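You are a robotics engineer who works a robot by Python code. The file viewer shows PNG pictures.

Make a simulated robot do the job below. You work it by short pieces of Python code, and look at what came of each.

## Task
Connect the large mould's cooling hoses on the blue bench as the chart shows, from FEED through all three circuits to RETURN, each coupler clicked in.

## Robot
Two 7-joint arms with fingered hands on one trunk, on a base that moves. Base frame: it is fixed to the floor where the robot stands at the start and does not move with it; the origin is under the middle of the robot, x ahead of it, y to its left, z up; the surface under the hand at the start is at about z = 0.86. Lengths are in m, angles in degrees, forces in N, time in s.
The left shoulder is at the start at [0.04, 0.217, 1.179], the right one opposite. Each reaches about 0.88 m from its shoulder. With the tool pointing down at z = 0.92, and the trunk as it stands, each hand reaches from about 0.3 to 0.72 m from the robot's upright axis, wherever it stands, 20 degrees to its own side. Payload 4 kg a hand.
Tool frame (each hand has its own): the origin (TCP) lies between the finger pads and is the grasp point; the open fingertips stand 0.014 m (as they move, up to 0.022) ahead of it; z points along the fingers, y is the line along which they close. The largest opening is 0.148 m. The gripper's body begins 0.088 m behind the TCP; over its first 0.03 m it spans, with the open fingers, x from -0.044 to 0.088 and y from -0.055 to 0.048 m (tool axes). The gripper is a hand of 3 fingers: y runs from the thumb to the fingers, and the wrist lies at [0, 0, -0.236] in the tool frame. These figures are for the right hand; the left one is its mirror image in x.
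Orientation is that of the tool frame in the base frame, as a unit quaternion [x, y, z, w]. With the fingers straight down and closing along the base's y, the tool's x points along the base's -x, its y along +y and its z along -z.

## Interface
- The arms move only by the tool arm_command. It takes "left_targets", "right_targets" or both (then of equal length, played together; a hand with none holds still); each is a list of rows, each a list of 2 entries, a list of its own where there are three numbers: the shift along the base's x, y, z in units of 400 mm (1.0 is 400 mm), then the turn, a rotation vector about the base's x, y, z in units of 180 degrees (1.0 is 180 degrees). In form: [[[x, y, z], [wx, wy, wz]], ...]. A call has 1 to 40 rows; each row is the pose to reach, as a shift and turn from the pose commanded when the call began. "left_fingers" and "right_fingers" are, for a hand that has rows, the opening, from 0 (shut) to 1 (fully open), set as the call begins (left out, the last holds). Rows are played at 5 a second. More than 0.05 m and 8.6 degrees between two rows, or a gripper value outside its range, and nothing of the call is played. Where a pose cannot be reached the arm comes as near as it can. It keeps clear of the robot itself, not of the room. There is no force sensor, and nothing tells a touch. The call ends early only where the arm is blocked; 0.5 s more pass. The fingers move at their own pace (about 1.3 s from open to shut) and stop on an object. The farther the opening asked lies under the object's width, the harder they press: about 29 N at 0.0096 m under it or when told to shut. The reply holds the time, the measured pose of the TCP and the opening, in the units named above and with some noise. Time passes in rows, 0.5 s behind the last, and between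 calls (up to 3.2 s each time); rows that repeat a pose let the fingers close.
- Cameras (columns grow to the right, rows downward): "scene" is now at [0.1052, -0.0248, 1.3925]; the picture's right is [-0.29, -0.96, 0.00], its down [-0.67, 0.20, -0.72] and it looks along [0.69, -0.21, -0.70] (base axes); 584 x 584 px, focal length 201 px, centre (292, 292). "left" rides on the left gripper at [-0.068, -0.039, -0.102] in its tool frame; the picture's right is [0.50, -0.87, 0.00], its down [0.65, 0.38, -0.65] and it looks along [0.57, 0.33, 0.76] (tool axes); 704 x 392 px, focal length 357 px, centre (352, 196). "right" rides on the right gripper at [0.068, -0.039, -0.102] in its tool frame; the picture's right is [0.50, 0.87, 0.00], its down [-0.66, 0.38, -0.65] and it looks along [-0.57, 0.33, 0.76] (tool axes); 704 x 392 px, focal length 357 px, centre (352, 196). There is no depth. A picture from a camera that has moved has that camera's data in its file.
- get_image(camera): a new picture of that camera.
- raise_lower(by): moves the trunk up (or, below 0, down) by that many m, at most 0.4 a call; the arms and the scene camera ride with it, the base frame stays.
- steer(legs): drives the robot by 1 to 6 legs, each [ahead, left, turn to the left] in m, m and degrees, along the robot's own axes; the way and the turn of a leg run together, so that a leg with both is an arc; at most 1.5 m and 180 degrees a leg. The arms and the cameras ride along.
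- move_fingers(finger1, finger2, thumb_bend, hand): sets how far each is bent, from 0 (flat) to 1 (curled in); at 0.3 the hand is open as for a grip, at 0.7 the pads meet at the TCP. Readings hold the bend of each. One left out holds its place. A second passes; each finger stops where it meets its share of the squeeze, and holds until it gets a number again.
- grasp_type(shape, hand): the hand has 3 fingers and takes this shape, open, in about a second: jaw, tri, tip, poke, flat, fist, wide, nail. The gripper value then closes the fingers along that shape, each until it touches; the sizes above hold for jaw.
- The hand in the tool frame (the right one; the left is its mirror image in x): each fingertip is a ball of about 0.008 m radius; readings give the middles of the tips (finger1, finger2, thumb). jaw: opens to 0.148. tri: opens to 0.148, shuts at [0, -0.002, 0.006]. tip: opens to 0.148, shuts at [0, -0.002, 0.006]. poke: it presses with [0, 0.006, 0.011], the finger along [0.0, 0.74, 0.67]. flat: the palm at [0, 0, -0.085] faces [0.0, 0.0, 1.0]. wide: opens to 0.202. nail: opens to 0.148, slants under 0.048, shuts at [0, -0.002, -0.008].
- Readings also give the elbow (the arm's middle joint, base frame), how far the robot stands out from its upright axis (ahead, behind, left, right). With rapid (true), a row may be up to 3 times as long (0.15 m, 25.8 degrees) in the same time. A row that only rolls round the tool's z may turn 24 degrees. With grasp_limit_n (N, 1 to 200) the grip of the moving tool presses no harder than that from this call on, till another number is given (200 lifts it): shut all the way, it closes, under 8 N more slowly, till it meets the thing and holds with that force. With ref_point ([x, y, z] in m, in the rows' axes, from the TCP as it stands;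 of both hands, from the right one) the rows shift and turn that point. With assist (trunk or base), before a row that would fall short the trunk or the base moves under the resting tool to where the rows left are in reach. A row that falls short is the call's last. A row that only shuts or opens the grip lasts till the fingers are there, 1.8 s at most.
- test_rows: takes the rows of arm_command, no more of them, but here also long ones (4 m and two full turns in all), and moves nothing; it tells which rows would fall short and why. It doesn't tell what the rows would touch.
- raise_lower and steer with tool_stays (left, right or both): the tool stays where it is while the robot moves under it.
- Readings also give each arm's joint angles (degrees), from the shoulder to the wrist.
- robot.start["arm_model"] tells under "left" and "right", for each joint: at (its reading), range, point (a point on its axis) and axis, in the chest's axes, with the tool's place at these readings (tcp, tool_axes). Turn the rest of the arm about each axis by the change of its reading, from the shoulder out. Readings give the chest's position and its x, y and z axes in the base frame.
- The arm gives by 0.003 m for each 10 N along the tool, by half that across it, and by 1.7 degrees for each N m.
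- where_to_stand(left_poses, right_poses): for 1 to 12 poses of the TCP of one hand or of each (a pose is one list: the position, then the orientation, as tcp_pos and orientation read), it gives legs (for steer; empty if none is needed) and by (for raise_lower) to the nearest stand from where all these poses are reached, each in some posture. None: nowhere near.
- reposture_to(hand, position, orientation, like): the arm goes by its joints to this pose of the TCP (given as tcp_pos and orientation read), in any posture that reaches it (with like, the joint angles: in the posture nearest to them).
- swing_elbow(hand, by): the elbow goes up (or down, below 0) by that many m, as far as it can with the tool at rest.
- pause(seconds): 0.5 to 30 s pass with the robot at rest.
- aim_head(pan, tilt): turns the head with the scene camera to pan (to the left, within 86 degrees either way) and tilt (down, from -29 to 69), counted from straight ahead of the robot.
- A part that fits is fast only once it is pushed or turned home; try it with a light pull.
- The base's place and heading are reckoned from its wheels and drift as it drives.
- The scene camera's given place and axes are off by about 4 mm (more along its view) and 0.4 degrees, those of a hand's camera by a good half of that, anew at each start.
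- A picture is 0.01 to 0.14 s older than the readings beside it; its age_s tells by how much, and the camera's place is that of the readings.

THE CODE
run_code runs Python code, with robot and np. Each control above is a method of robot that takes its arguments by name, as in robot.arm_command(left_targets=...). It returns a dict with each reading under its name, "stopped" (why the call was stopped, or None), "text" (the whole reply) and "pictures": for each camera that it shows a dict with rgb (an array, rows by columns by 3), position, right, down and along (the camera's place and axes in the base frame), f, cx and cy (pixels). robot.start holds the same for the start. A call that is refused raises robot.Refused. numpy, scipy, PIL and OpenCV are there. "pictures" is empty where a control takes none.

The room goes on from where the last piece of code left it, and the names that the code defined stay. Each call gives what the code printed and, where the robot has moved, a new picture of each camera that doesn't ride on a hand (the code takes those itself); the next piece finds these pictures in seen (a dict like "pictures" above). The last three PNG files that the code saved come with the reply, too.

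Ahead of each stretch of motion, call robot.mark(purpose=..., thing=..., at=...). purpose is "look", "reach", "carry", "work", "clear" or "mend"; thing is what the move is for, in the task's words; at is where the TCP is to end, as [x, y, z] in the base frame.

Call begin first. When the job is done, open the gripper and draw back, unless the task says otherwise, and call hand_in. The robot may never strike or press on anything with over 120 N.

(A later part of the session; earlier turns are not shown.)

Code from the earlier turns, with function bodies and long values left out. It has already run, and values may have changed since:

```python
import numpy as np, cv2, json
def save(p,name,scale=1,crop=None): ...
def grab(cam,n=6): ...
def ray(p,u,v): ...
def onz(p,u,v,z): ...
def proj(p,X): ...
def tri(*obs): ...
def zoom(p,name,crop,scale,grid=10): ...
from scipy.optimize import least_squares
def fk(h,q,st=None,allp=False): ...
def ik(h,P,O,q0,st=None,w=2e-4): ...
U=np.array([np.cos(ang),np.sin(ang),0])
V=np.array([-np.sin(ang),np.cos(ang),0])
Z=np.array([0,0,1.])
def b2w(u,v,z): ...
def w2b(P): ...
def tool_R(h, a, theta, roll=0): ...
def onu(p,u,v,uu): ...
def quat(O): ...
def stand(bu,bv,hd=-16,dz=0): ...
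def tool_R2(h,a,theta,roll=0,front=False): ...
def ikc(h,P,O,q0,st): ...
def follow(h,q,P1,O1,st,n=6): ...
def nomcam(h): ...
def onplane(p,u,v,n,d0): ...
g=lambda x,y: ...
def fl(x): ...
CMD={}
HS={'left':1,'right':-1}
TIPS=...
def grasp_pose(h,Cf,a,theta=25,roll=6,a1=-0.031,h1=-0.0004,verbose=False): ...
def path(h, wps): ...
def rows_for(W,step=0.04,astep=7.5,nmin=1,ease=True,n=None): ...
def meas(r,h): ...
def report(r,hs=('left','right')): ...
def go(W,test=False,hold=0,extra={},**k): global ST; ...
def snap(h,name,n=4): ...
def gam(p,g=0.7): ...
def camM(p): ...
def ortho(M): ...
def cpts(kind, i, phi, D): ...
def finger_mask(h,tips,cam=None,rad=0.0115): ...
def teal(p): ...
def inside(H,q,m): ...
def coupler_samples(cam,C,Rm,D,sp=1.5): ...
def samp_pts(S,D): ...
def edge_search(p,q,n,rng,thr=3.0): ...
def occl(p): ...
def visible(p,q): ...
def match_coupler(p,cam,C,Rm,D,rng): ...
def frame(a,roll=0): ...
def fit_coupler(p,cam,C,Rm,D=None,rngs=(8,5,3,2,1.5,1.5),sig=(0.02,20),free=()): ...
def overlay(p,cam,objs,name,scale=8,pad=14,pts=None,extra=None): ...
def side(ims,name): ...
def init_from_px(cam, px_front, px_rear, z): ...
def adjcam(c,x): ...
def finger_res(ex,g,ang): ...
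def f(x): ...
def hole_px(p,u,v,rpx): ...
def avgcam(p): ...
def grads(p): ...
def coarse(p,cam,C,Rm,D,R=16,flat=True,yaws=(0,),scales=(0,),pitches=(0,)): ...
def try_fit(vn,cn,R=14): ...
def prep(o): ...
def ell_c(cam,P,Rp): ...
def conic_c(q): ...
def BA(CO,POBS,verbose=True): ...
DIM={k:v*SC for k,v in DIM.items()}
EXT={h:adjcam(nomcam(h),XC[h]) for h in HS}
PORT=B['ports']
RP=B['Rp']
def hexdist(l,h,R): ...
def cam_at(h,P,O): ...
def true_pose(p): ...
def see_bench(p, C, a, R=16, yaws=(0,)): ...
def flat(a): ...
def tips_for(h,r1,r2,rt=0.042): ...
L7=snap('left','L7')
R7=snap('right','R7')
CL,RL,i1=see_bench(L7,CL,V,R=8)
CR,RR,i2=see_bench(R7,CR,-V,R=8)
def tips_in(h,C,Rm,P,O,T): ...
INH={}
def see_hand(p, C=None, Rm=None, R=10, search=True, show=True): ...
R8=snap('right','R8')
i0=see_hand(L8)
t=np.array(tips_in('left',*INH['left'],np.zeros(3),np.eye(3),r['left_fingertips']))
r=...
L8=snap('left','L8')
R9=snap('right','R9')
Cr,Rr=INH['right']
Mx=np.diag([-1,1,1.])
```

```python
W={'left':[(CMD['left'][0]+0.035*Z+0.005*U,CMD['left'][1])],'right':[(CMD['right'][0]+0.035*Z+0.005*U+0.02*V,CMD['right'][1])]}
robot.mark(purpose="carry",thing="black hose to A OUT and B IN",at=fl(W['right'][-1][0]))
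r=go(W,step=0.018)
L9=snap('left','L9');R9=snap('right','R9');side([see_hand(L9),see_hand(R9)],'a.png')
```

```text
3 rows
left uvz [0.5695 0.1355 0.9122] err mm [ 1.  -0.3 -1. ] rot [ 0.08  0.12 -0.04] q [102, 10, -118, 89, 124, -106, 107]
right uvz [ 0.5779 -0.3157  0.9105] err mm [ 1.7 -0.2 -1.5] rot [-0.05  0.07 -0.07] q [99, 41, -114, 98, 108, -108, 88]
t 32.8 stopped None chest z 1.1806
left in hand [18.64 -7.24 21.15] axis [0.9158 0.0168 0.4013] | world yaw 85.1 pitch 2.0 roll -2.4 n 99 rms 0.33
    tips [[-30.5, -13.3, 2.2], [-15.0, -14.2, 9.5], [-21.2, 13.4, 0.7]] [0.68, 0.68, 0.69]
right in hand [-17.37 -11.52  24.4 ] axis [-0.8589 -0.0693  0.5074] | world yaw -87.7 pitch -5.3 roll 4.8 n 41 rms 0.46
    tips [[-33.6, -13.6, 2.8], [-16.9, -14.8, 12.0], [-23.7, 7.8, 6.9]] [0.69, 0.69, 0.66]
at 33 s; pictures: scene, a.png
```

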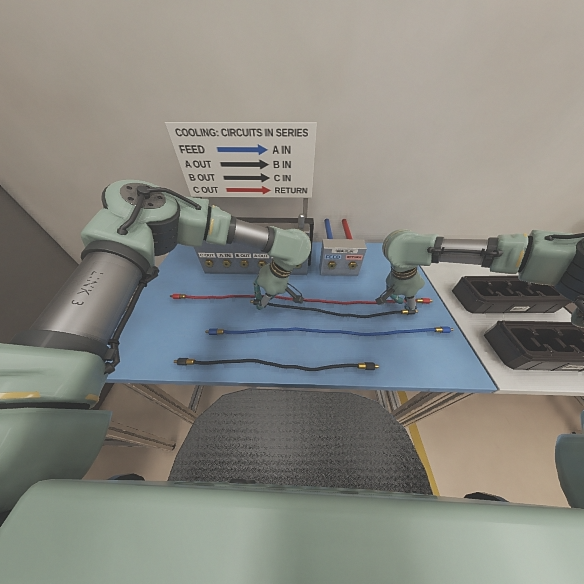

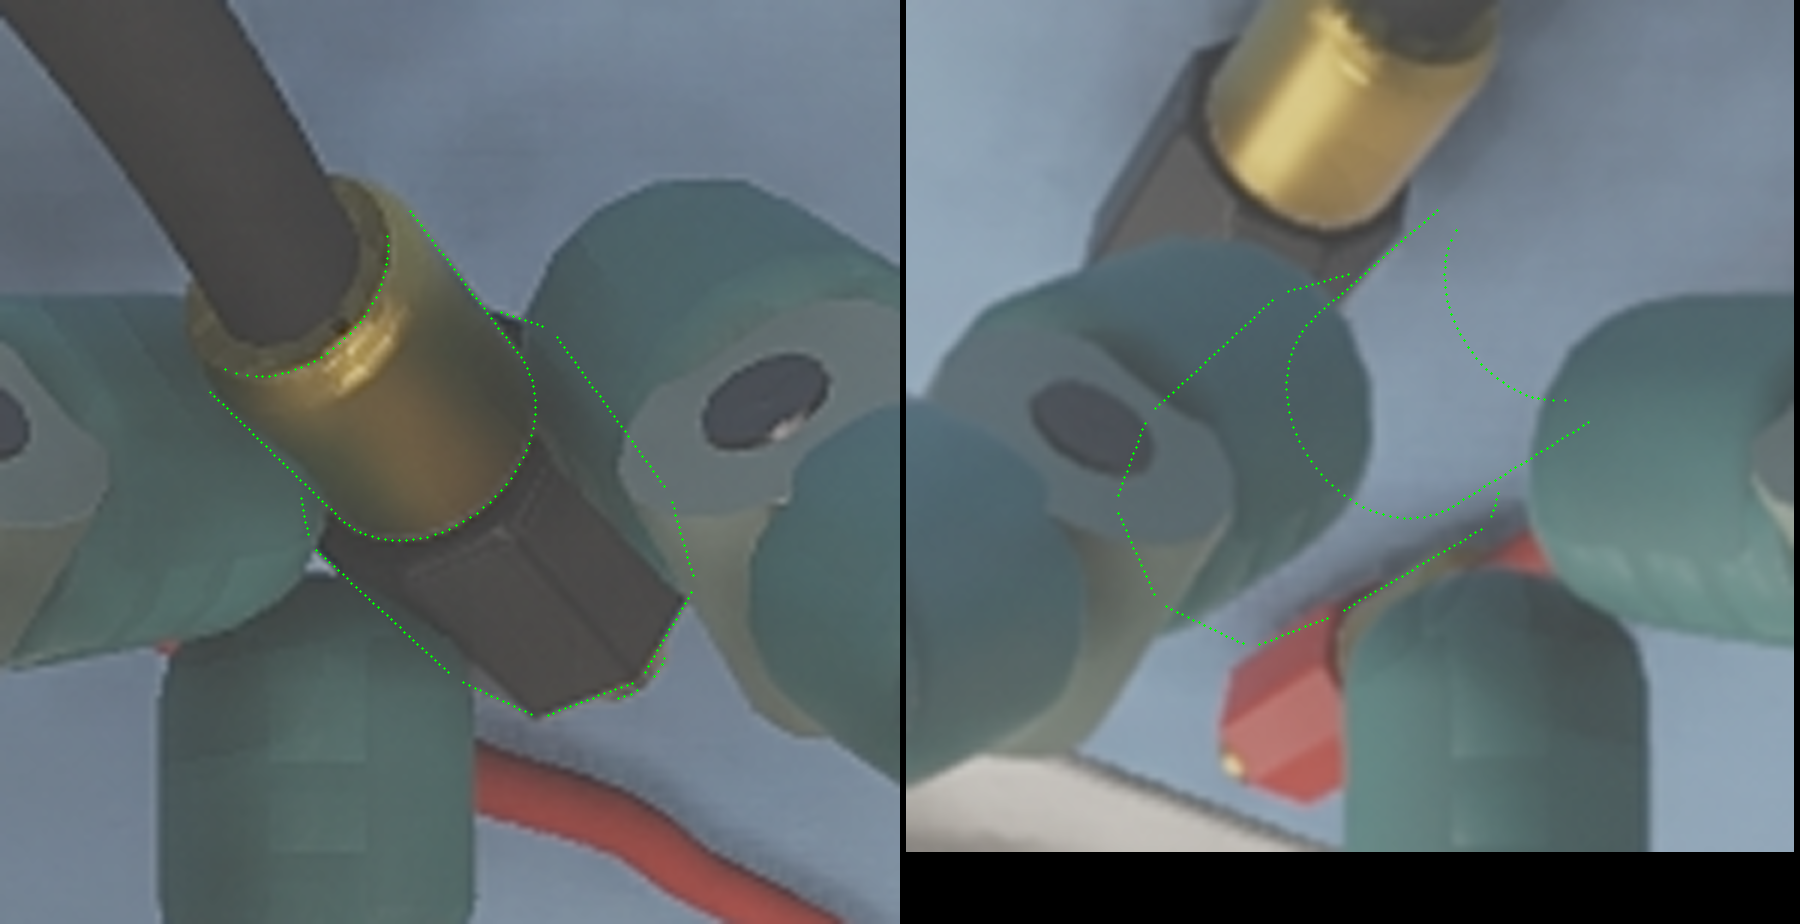

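```python
print(r['text'])
R10=snap('right','R10');save(R10,'r.png',2)
CR2,RR2,i2=see_bench(R10,CR,-V,R=20,yaws=(-8,-4,0,4,8));print(w2b(CR),w2b(RR[:,0]));side([i2],'a.png')
zoom(seen['scene'] if False else grab('scene'),'s.png',(230,250,450,350),6)
```

```text
time_s: 32.8
left_tcp_pos: [0.5848, -0.0267, 0.9122]
left_orientation: [0.794, 0.565, 0.203, -0.096]
left_gripper_width: 0.013
left_shape: fingers
left_bend: [0.68, 0.68, 0.69]
left_fingertips: [[-0.0088, 0.0056, 0.0072], [0.0083, 0.007, 0.0068], [-0.0001, -0.021, 0.0117]]
left_joint angles: [101.7, 9.9, -118.3, 88.8, 124.1, -105.9, 107.1]
left_elbow: [0.4965, 0.1382, 1.2384]
right_tcp_pos: [0.4685, -0.4628, 0.9105]
right_orientation: [0.752, 0.619, -0.145, 0.171]
right_gripper_width: 0.0099
right_shape: fingers
right_bend: [0.69, 0.69, 0.66]
right_fingertips: [[0.0092, 0.0043, 0.0053], [-0.0099, 0.0043, 0.0058], [0.0, -0.0177, 0.0062]]
right_joint angles: [98.6, 40.8, -113.6, 98.3, 108.5, -107.6, 88.0]
right_elbow: [0.2381, -0.4993, 1.2105]
left joints allow a turn about the tool's z of: [310.0, -80.0]
right joints allow a turn about the tool's z of: [90.0, -270.0]
trunk travel left (down, up): [-0.35, 0.156]
robot x, y, heading: [0.0423, 0.0106, -16.5]
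stands out: [0.58, 0.276, 0.324, 0.513]
chest position: [0.0491, 0.0068, 1.1806]
chest axes: [[0.959, -0.2834, -0.0053], [0.2834, 0.959, 0.001], [0.0048, -0.0025, 1.0]]
head pan, tilt: [2.1, 46.0]
right coupler [ 0.5654 -0.3562  0.8711] axis [ 0.0969 -0.9953 -0.0012] n 117 rms 0.29 track mm [ 1.4 -0.8 -0.5]
[ 0.5605 -0.3597  0.8682] [ 0.0104 -0.9999  0.0056]
at 33 s; pictures: r.png, a.png, s.png
```

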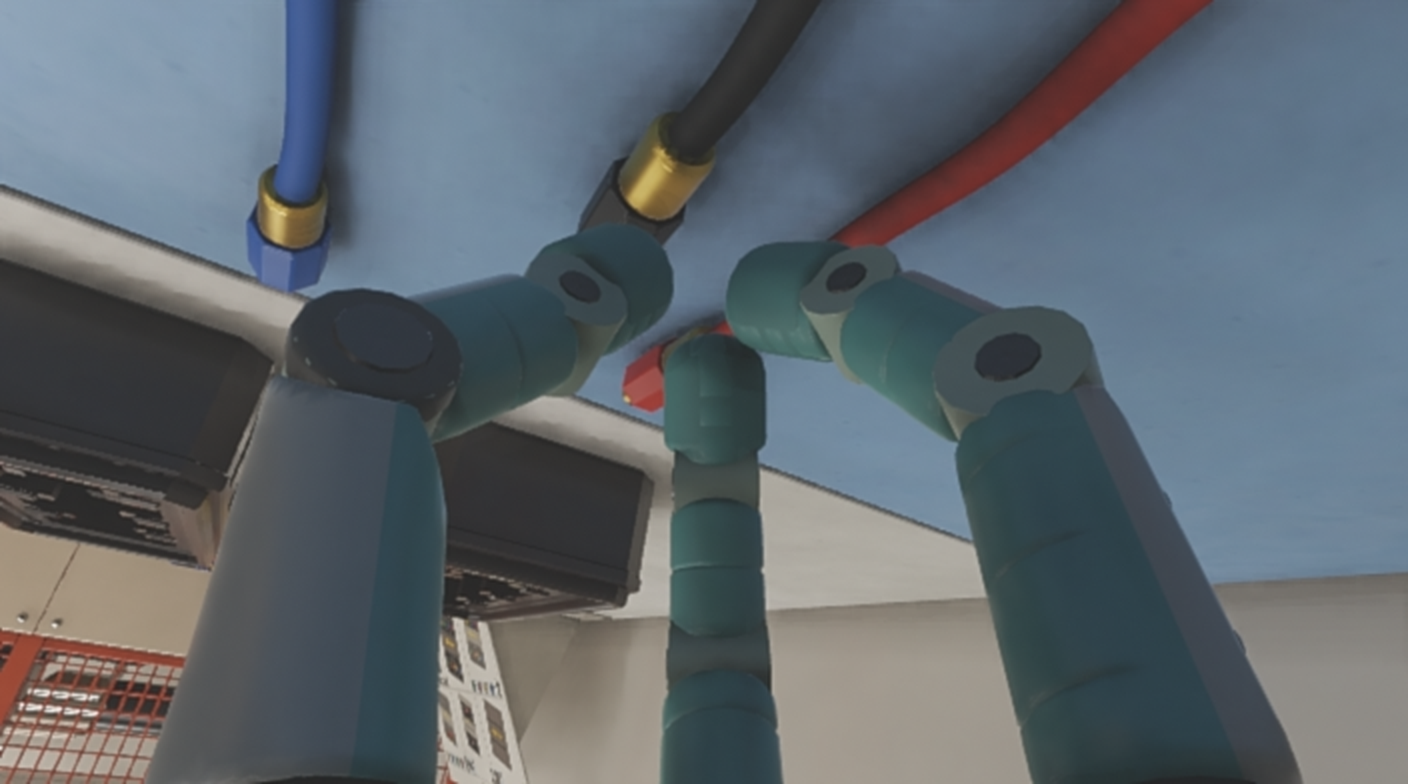

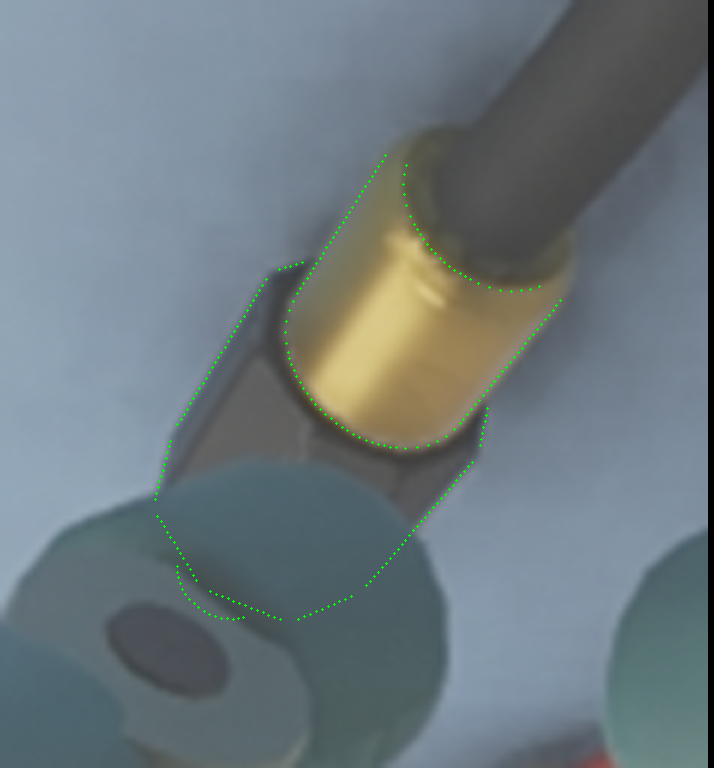

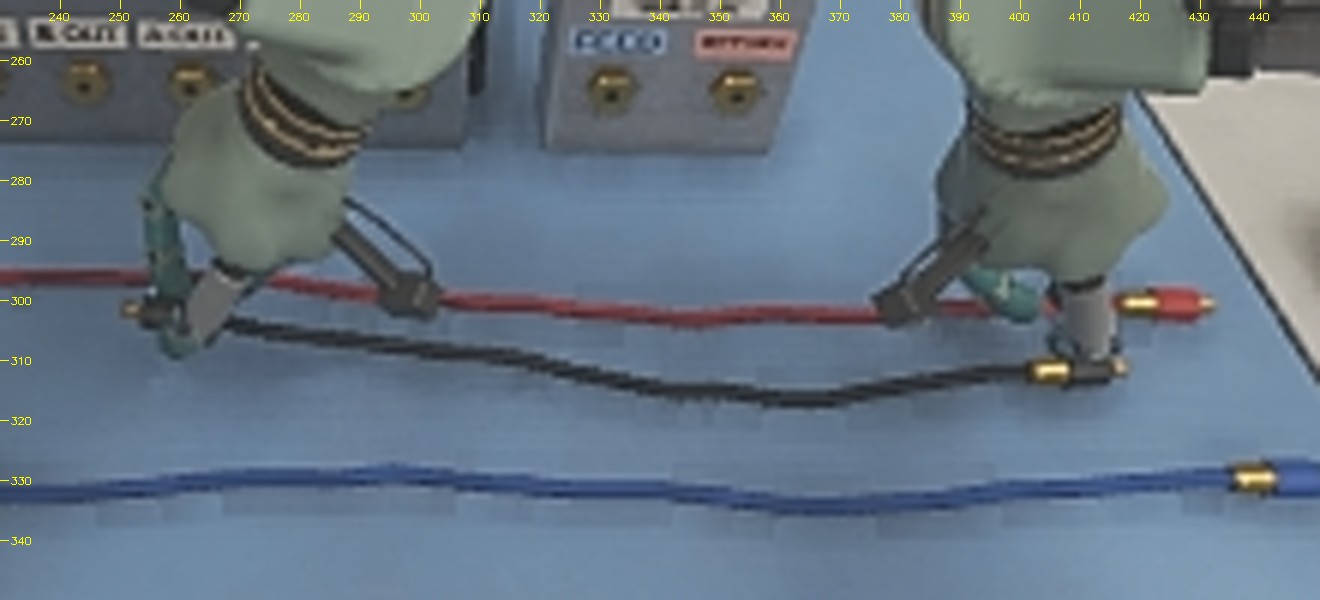

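```python
robot.mark(purpose="mend",thing="black hose, right coupler",at=fl(CMD['right'][0]))
r=robot.move_fingers(finger1=0.69,finger2=0.69,thumb_bend=0.52,hand='right');ST=r;print(r['right_fingertips'],r['right_bend'],r['left_fingertips'])
R11=snap('right','R11');CR,RR,i2=see_bench(R11,CR2,RR2[:,0],R=10,yaws=(-3,0,3))
L11=snap('left','L11');side([i2,see_hand(L11,search=False)],'a.png')
TIPS['right']=tips_for('right',0.0098,0.0098)
for roll in (0,2,4): grasp_pose('right',CR,flat(RR[:,0]),roll=roll,a1=-0.030,h1=-0.0015,verbose=True)
```

```text
[[0.0092, 0.0043, 0.0053], [-0.0099, 0.0043, 0.0058], [0.0001, -0.0411, 0.006]] [0.69, 0.69, 0.52] [[-0.0088, 0.0056, 0.0072], [0.0083, 0.007, 0.0068], [-0.0001, -0.021, 0.0117]]
right coupler [ 0.5655 -0.3564  0.8705] axis [ 0.0961 -0.9954  0.0035] n 165 rms 0.26 track mm [ 1.3 -0.8 -0.4]
left in hand [18.63 -7.23 21.13] axis [0.9157 0.0173 0.4014] | world yaw 85.0 pitch 2.0 roll -2.8 n 97 rms 0.31
    tips [[-30.5, -13.3, 2.1], [-15.0, -14.2, 9.4], [-21.2, 13.4, 0.8]] [0.68, 0.68, 0.69]
right psi -5.3 tips a,l,h mm [[-30.0, -15.3, -1.5], [-14.7, -16.8, 5.6], [-18.4, 30.7, 3.9]] thumb shut [-19.5  18.    3.4]
right psi -6.1 tips a,l,h mm [[-30.0, -15.3, -1.5], [-14.7, -16.8, 5.7], [-17.8, 30.6, 2.6]] thumb shut [-19.   18.    2.5]
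right psi -6.9 tips a,l,h mm [[-30.0, -15.3, -1.5], [-14.7, -16.8, 5.7], [-17.2, 30.6, 1.3]] thumb shut [-18.6  18.    1.5]
at 34 s; pictures: scene, a.png
```

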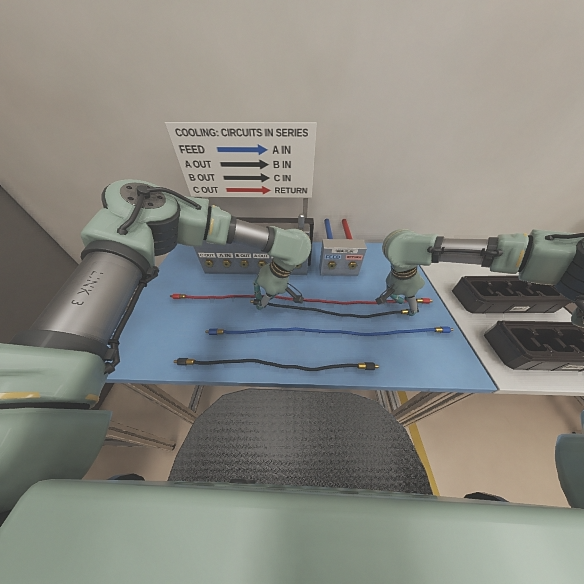

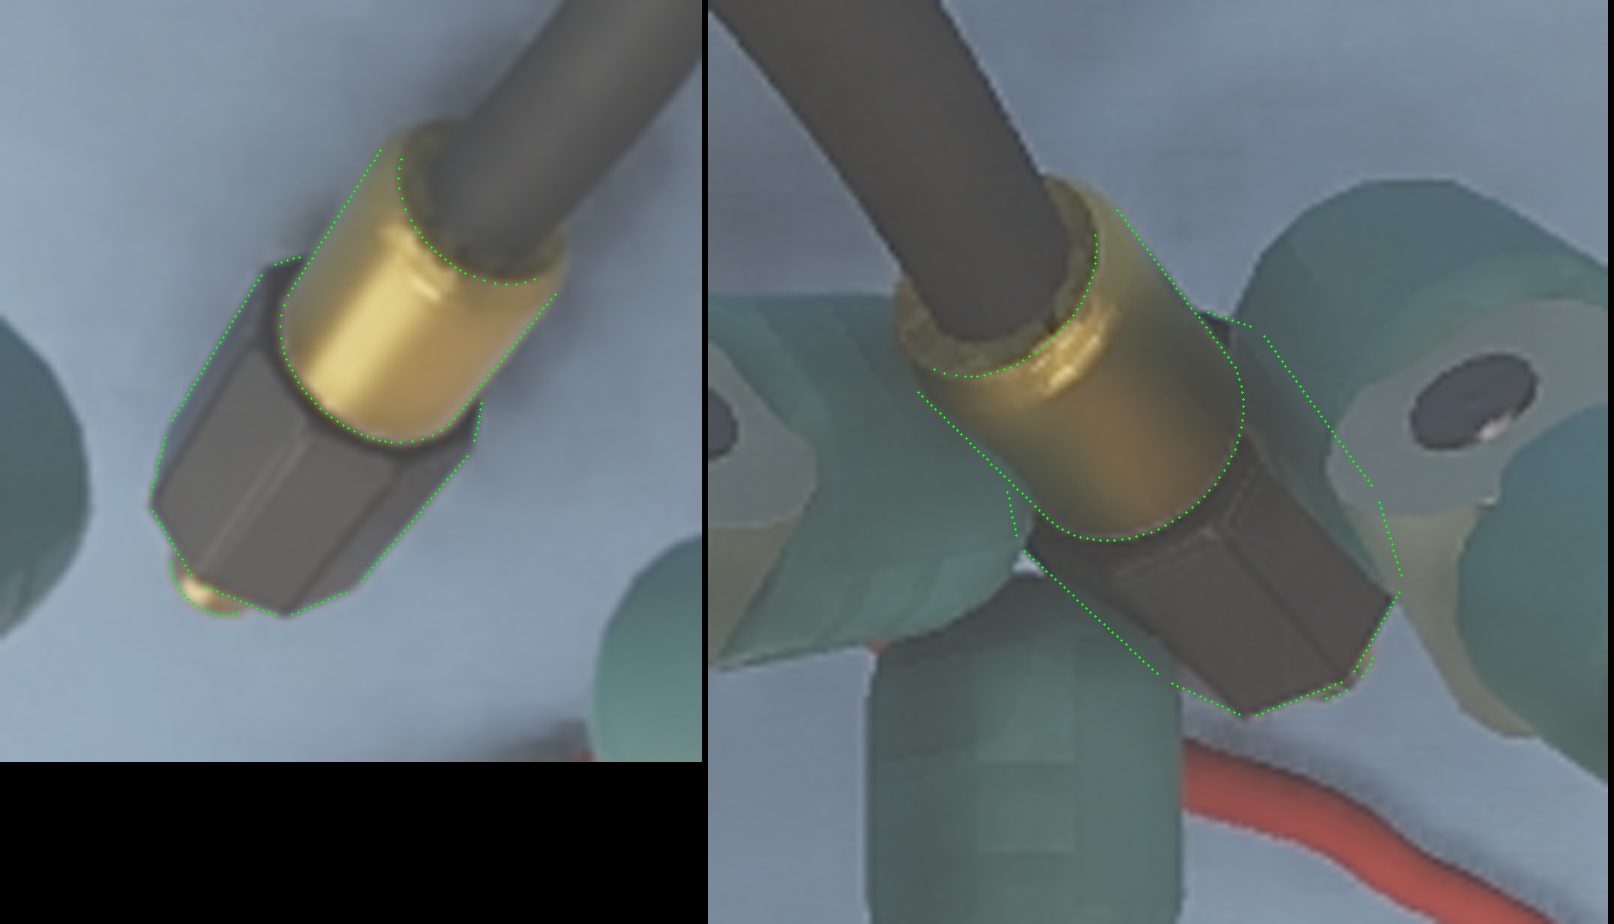

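```python
a=flat(RR[:,0]);C=CR+b2w(0.0007,-0.0012,0);C[2]=0.869
P,O=grasp_pose('right',C,a,roll=3,a1=-0.030,h1=-0.0015,verbose=True)
W={'right':[(P+0.018*Z+0.005*U-0.003*a,O),(P+0.004*Z+0.003*U,O),(P+0.0005*U,O)]}
robot.mark(purpose="mend",thing="black hose, right coupler",at=fl(P))
r=go(W,step=0.014)
R12=snap('right','R12');CR,RR,i2=see_bench(R12,C,a,R=10,yaws=(-3,0,3))
print(tips_in('right',CR,frame(RR[:,0]),R12['cmd'][0],true_pose(R12)[1],r['right_fingertips']),r['right_fingertips']);side([i2],'a.png')
```

```text
right psi -6.5 tips a,l,h mm [[-30.0, -15.3, -1.5], [-14.7, -16.8, 5.7], [-17.5, 30.6, 1.9]] thumb shut [-18.8  18.    2. ]
4 rows
right uvz [ 0.5752 -0.3333  0.8777] err mm [ 0.1 -0.9  1.2] rot [ 0.18 -0.   -0.36] q [94, 42, -112, 95, 105, -105, 78]
t 35.4 stopped None chest z 1.1806
right coupler [ 0.5665 -0.358   0.8687] axis [ 0.0952 -0.9954  0.0089] n 151 rms 0.26 track mm [-0.2 -1.   0.8]
[[-30.0, -15.1, -1.2], [-13.7, -16.5, 6.9], [-18.1, 29.5, 2.4]] [[0.0083, 0.0045, 0.0064], [-0.0099, 0.0043, 0.0058], [0.0001, -0.0411, 0.006]]
at 35 s; pictures: scene, a.png
```

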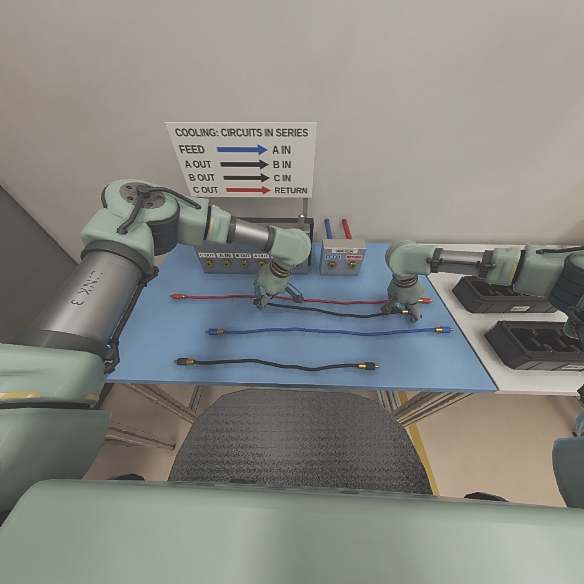

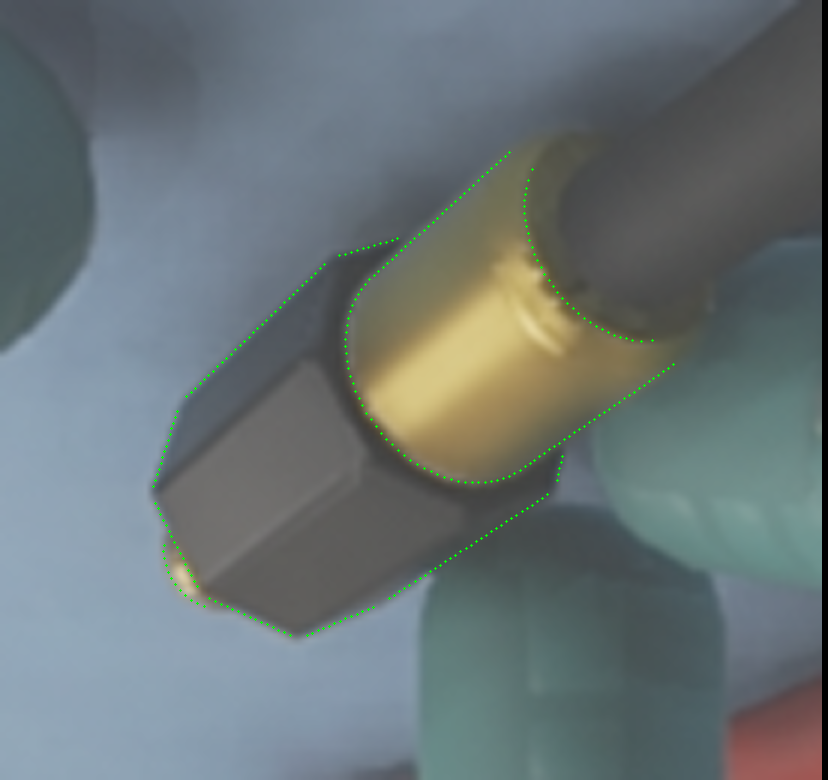

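```python
O=true_pose(R12)[1];INH['right']=(O.T@(CR-R12['cmd'][0])+np.array([0,0.003,0]),O.T@RR)
robot.mark(purpose="mend",thing="black hose, right coupler",at=fl(CMD['right'][0]))
r=robot.move_fingers(thumb_bend=0.72,hand='right');ST=r;print(r['right_fingertips'],r['right_bend'],r['right_gripper_width']);report(r)
R13=snap('right','R13');side([see_hand(R13,R=14)],'a.png')
```

```text
[[0.0091, 0.0102, 0.0058], [-0.0089, 0.0094, 0.0073], [-0.0002, -0.0183, 0.0098]] [0.67, 0.67, 0.69] 0.0142
left uvz [0.5691 0.1361 0.9139] err mm [0.6 0.4 0.7] rot [ 0.08  0.12 -0.04] q [102, 10, -118, 89, 124, -106, 107]
right uvz [ 0.574  -0.3323  0.879 ] err mm [-1.1 -0.   2.5] rot [-0.04  0.13 -0.31] q [94, 42, -112, 95, 106, -105, 78]
t 36.6 stopped None chest z 1.1803
right in hand [-17.19  -4.37  18.24] axis [-0.906  -0.0564  0.4195] | world yaw -82.0 pitch 0.3 roll -3.4 n 103 rms 0.33
    tips [[-29.9, -12.9, 1.0], [-12.9, -12.6, 7.2], [-18.1, 15.0, -0.4]] [0.67, 0.67, 0.69]
at 37 s; pictures: scene, a.png
```

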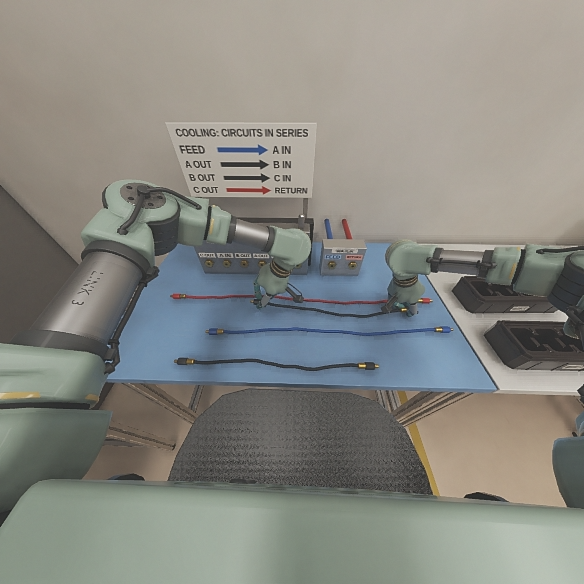

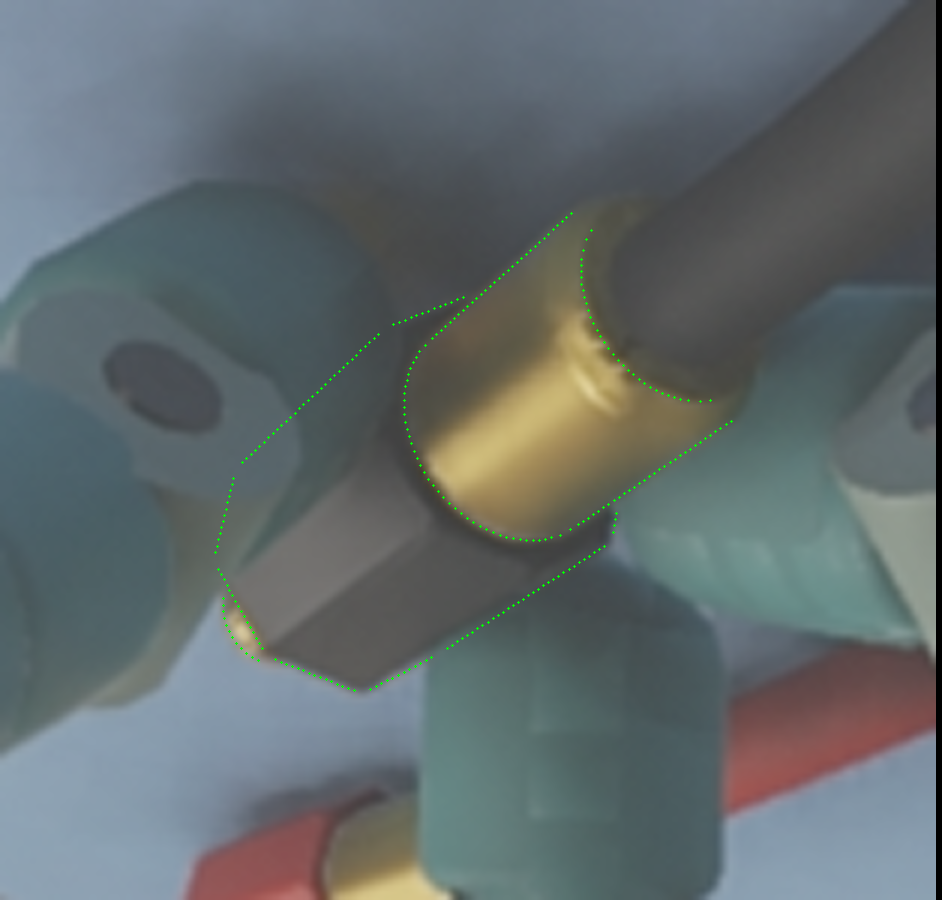

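```python
W={'right':[(CMD['right'][0]+0.018*Z+0.003*V,CMD['right'][1]),(CMD['right'][0]+0.04*Z+0.005*U+0.025*V,CMD['right'][1])]}
robot.mark(purpose="carry",thing="black hose to A OUT and B IN",at=fl(W['right'][-1][0]))
r=go(W,step=0.02)
L14=snap('left','L14');R14=snap('right','R14');side([see_hand(L14,search=False),see_hand(R14)],'a.png')
def tool_for(h,C,a,roll):
    Rw=frame(a,roll);O=Rw@INH[h][1].T;return np.array(C)-O@INH[h][0],O
def coup_now(h):
    P,O=CMD[h];return P+O@INH[h][0],O@INH[h][1]
def dirb(yaw): return U*np.cos(np.radians(yaw))+V*np.sin(np.radians(yaw))
def lean(h,O,a):
    # how far the wrist leans to the thumb side
    l=HS[h]*np.cross(Z,a);return np.degrees(np.arctan2(-O[:,2]@l,-O[2,2]))
def roll_for(h,a,ln):
    return least_squares(lambda x:[lean(h,tool_for(h,np.zeros(3),a,x[0])[1],a)-ln],[0.]).x[0]
A=RP[:,0]
for h in HS: print(h,w2b(coup_now(h)[0]),lean(h,CMD[h][1],flat(coup_now(h)[1][:,0])),roll_for(h,A,14))
```

```text
3 rows
right uvz [ 0.58   -0.3074  0.9147] err mm [-0.1 -0.1 -1.8] rot [ 0.17  0.03 -0.2 ] q [99, 39, -113, 96, 112, -109, 81]
t 37.8 stopped None chest z 1.1803
left in hand [18.74 -7.22 21.16] axis [0.9169 0.018  0.3988] | world yaw 85.0 pitch 2.2 roll -2.5 n 94 rms 0.36
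    tips [[-30.6, -13.3, 2.2], [-15.0, -14.2, 9.4], [-21.3, 13.4, 0.8]] [0.68, 0.68, 0.69]
right in hand [-16.95  -5.03  20.02] axis [-0.8979 -0.0001  0.4402] | world yaw -78.7 pitch -1.1 roll -3.7 n 96 rms 0.39
    tips [[-30.9, -13.3, 2.0], [-14.4, -13.1, 9.5], [-19.7, 13.8, -0.1]] [0.68, 0.68, 0.69]
left [0.5641 0.1622 0.9016] 4.124296144436121 -12.736075407669603
right [ 0.58   -0.3317  0.9056] 0.22770814492182295 10.082198420664293
at 38 s; pictures: scene, a.png
```

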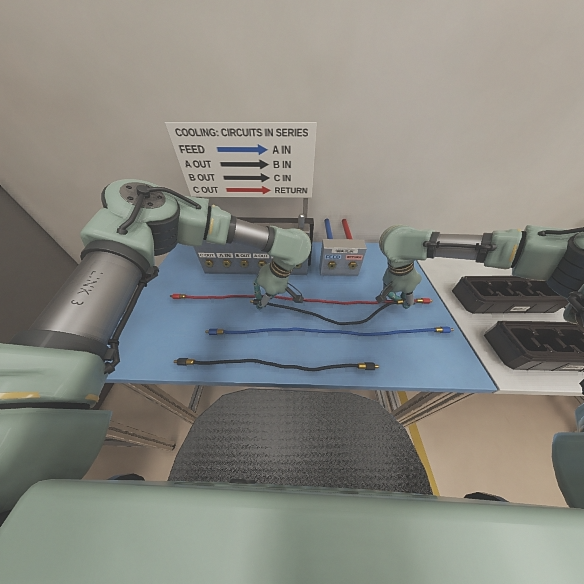

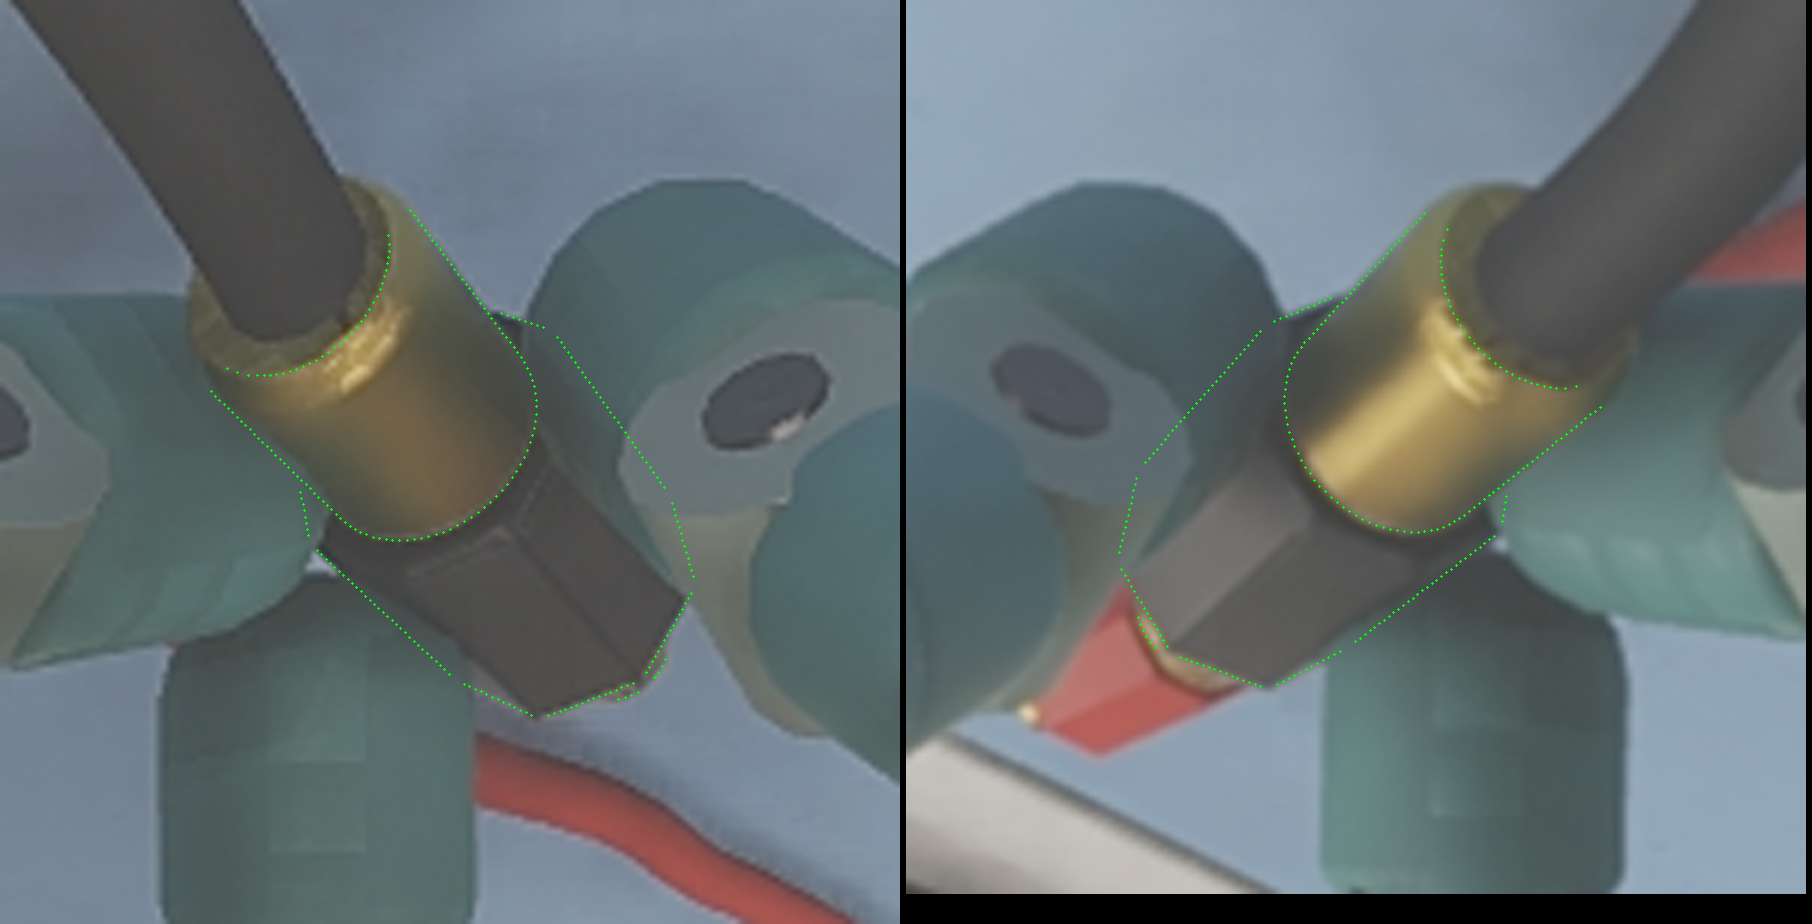

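```python
def cw(h,u,v,z,yaw,ln):
    a=dirb(yaw);return tool_for(h,b2w(u,v,z),a,roll_for(h,a,ln))
def pre(h,port,gap,ln,dz=0):
    return tool_for(h,PORT[port]-A*(gap+DIM['nose'])+dz*Z,A,roll_for(h,A,ln))
W={'left':[cw('left',0.605,0.170,0.945,48,8),cw('left',0.660,0.162,0.935,12,12),pre('left','AOUT',0.025,13)],
   'right':[cw('right',0.610,-0.19,0.95,-52,5),cw('right',0.660,-0.01,0.935,-13,11),pre('right','BIN',0.025,13)]}
rows=rows_for(W);t=robot.test_rows(**rows)['text'];print(t)
if t.startswith('every row'):
    robot.mark(purpose="carry",thing="black hose to A OUT and B IN",at=fl(W['right'][-1][0]))
    r=go(W)
    L15=snap('left','L15');R15=snap('right','R15');side([see_hand(L15),see_hand(R15)],'a.png');save(L15,'l.png',2);save(R15,'r.png',2)
```

```text
every row is in reach
left fingertips at the last pose, as now bent (base frame): [[0.676, -0.042, 0.925], [0.691, -0.047, 0.932], [0.692, -0.021, 0.918]]
right fingertips at the last pose, as now bent (base frame): [[0.647, -0.146, 0.924], [0.662, -0.152, 0.931], [0.65, -0.174, 0.918]]
15 rows
left uvz [0.6658 0.1536 0.9323] err mm [-0.7  0.5 -1.2] rot [-0.26 -0.2  -0.09] q [85, 36, -88, 94, 93, -78, -2]
right uvz [0.6691 0.0292 0.9315] err mm [0.8 1.1 0. ] rot [-0.11 -0.41 -0.01] q [84, 16, -87, 86, 86, -84, 10]
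t 42.4 stopped None chest z 1.1756
left in hand [18.56 -7.02 21.45] axis [0.9179 0.0402 0.3947] | world yaw -1.1 pitch 0.7 roll -11.3 n 95 rms 0.37
    tips [[-30.3, -12.4, 3.2], [-14.7, -13.7, 9.2], [-21.6, 14.1, 0.9]] [0.68, 0.69, 0.68]
right in hand [-17.07  -4.62  20.69] axis [-0.898   0.0228  0.4395] | world yaw 1.4 pitch 0.6 roll 10.8 n 94 rms 0.3
    tips [[-30.4, -12.5, 1.8], [-14.5, -13.3, 9.6], [-20.4, 13.8, 0.9]] [0.68, 0.68, 0.68]
at 42 s; pictures: scene, a.png, l.png, r.png
```

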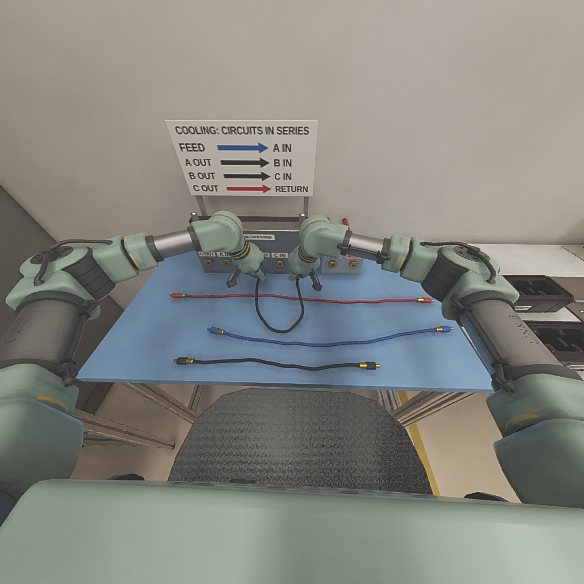

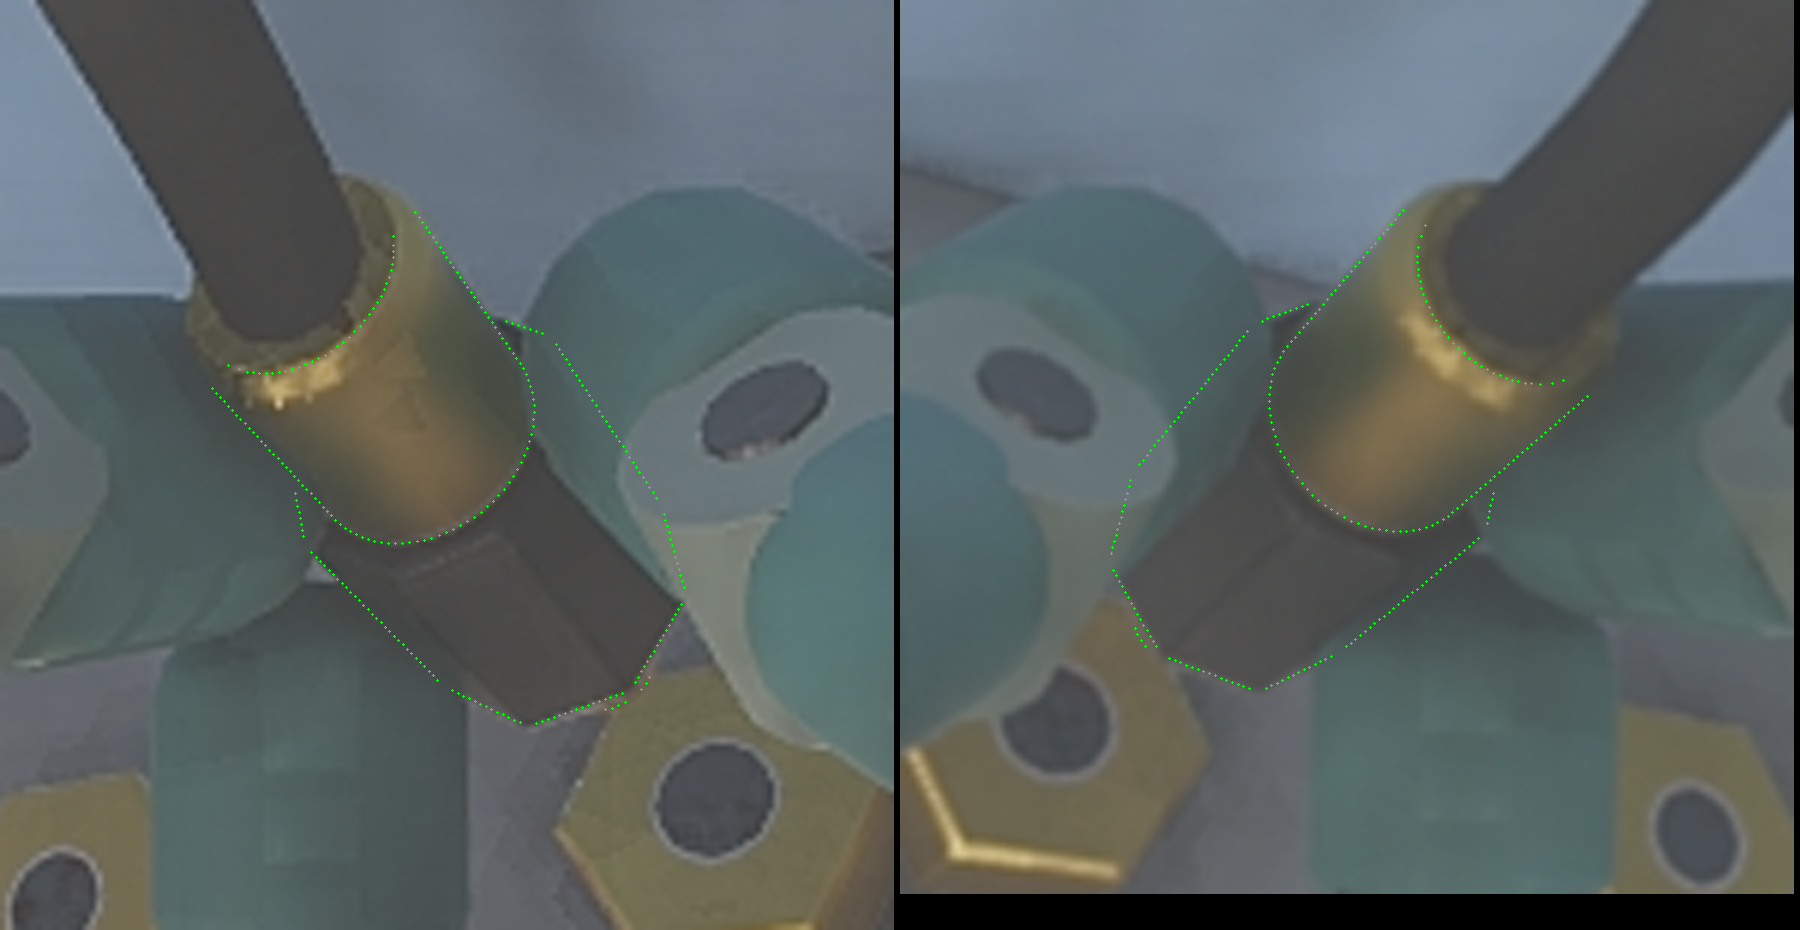

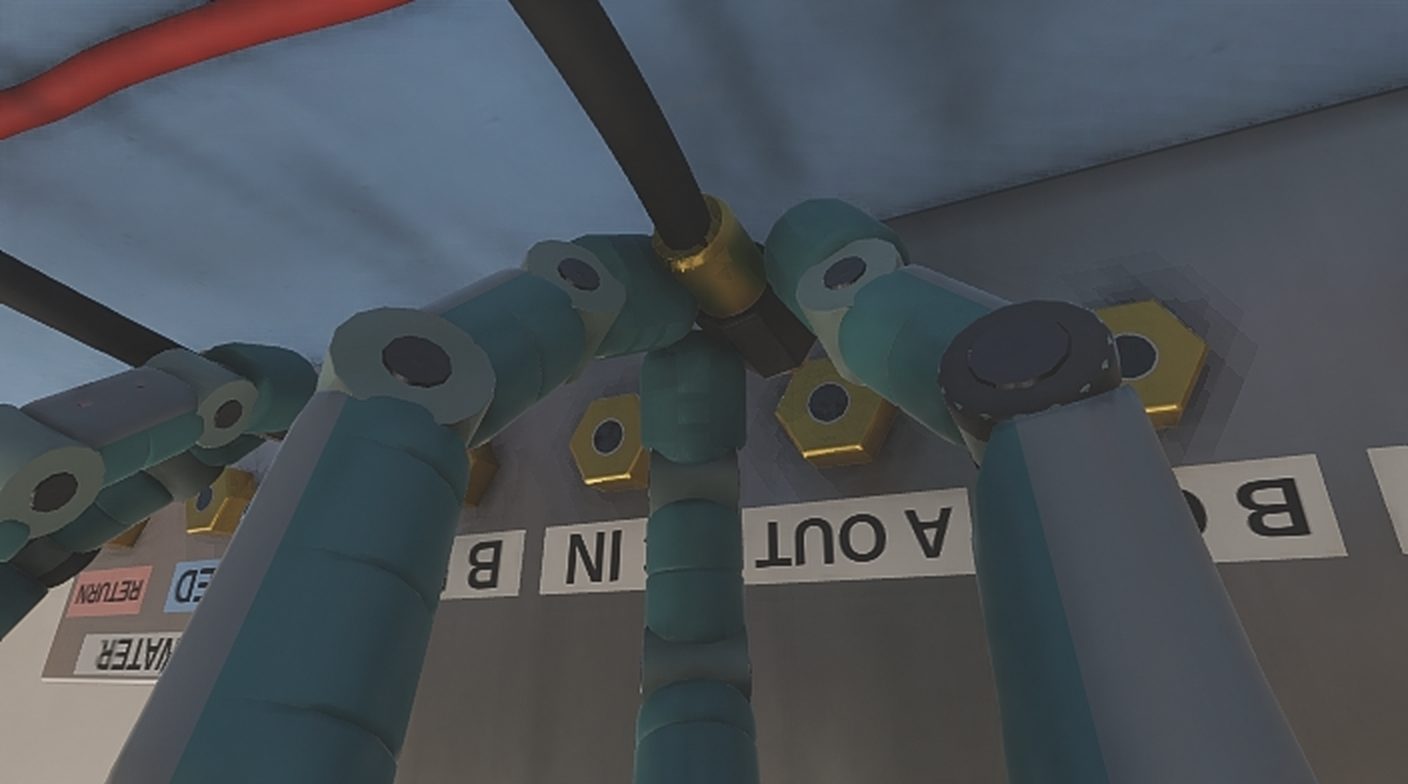

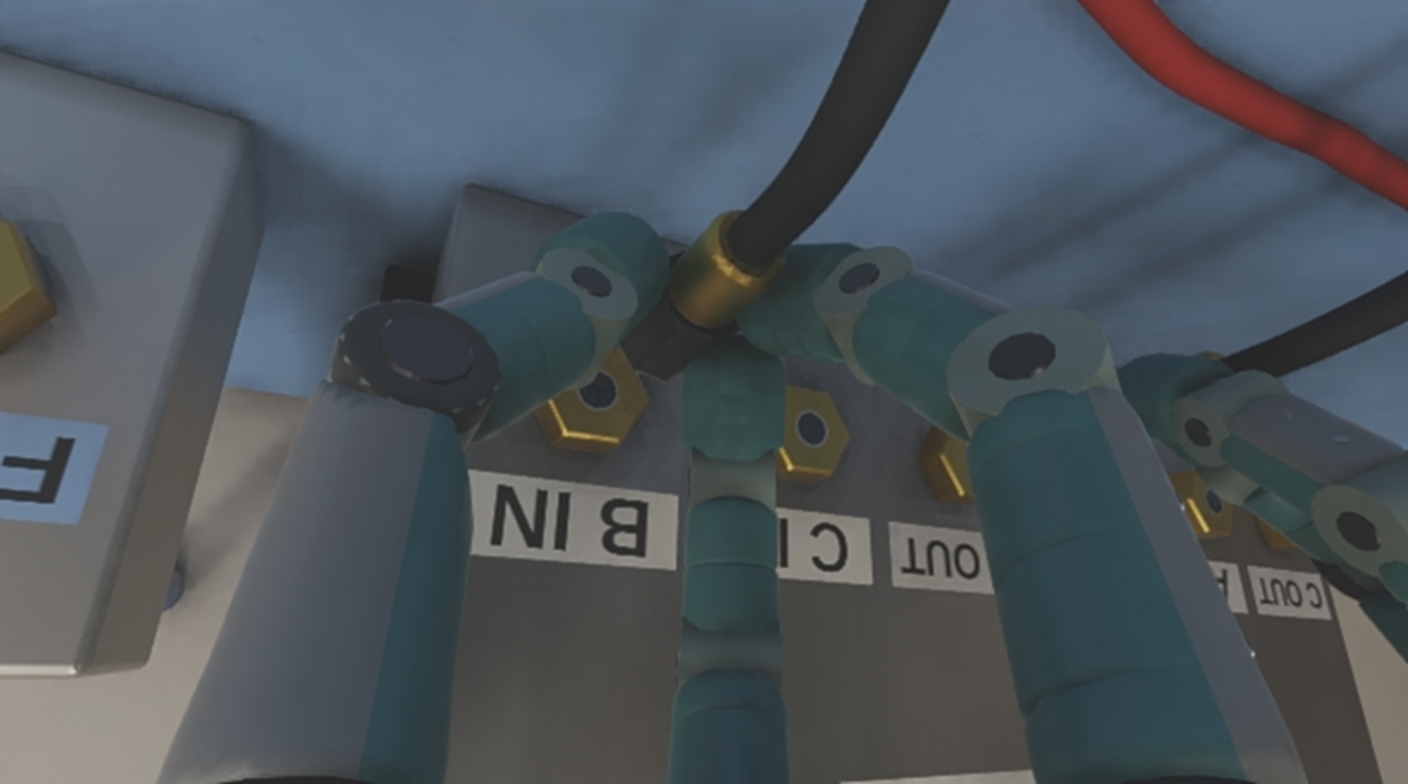

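```python
L15=snap('left','L15',12);R15=snap('right','R15',12)
def enh(p,crop,name,scale=10,lo=15,hi=95):
    q=dict(p);q['rgb']=255*np.clip((p['rgb']-lo)/(hi-lo),0,1)**0.8;zoom(q,name,crop,scale,10)
enh(L15,(315,90,425,200),'a.png');enh(R15,(295,95,405,205),'b.png')
```

```text
at 42 s; pictures: a.png, b.png
```

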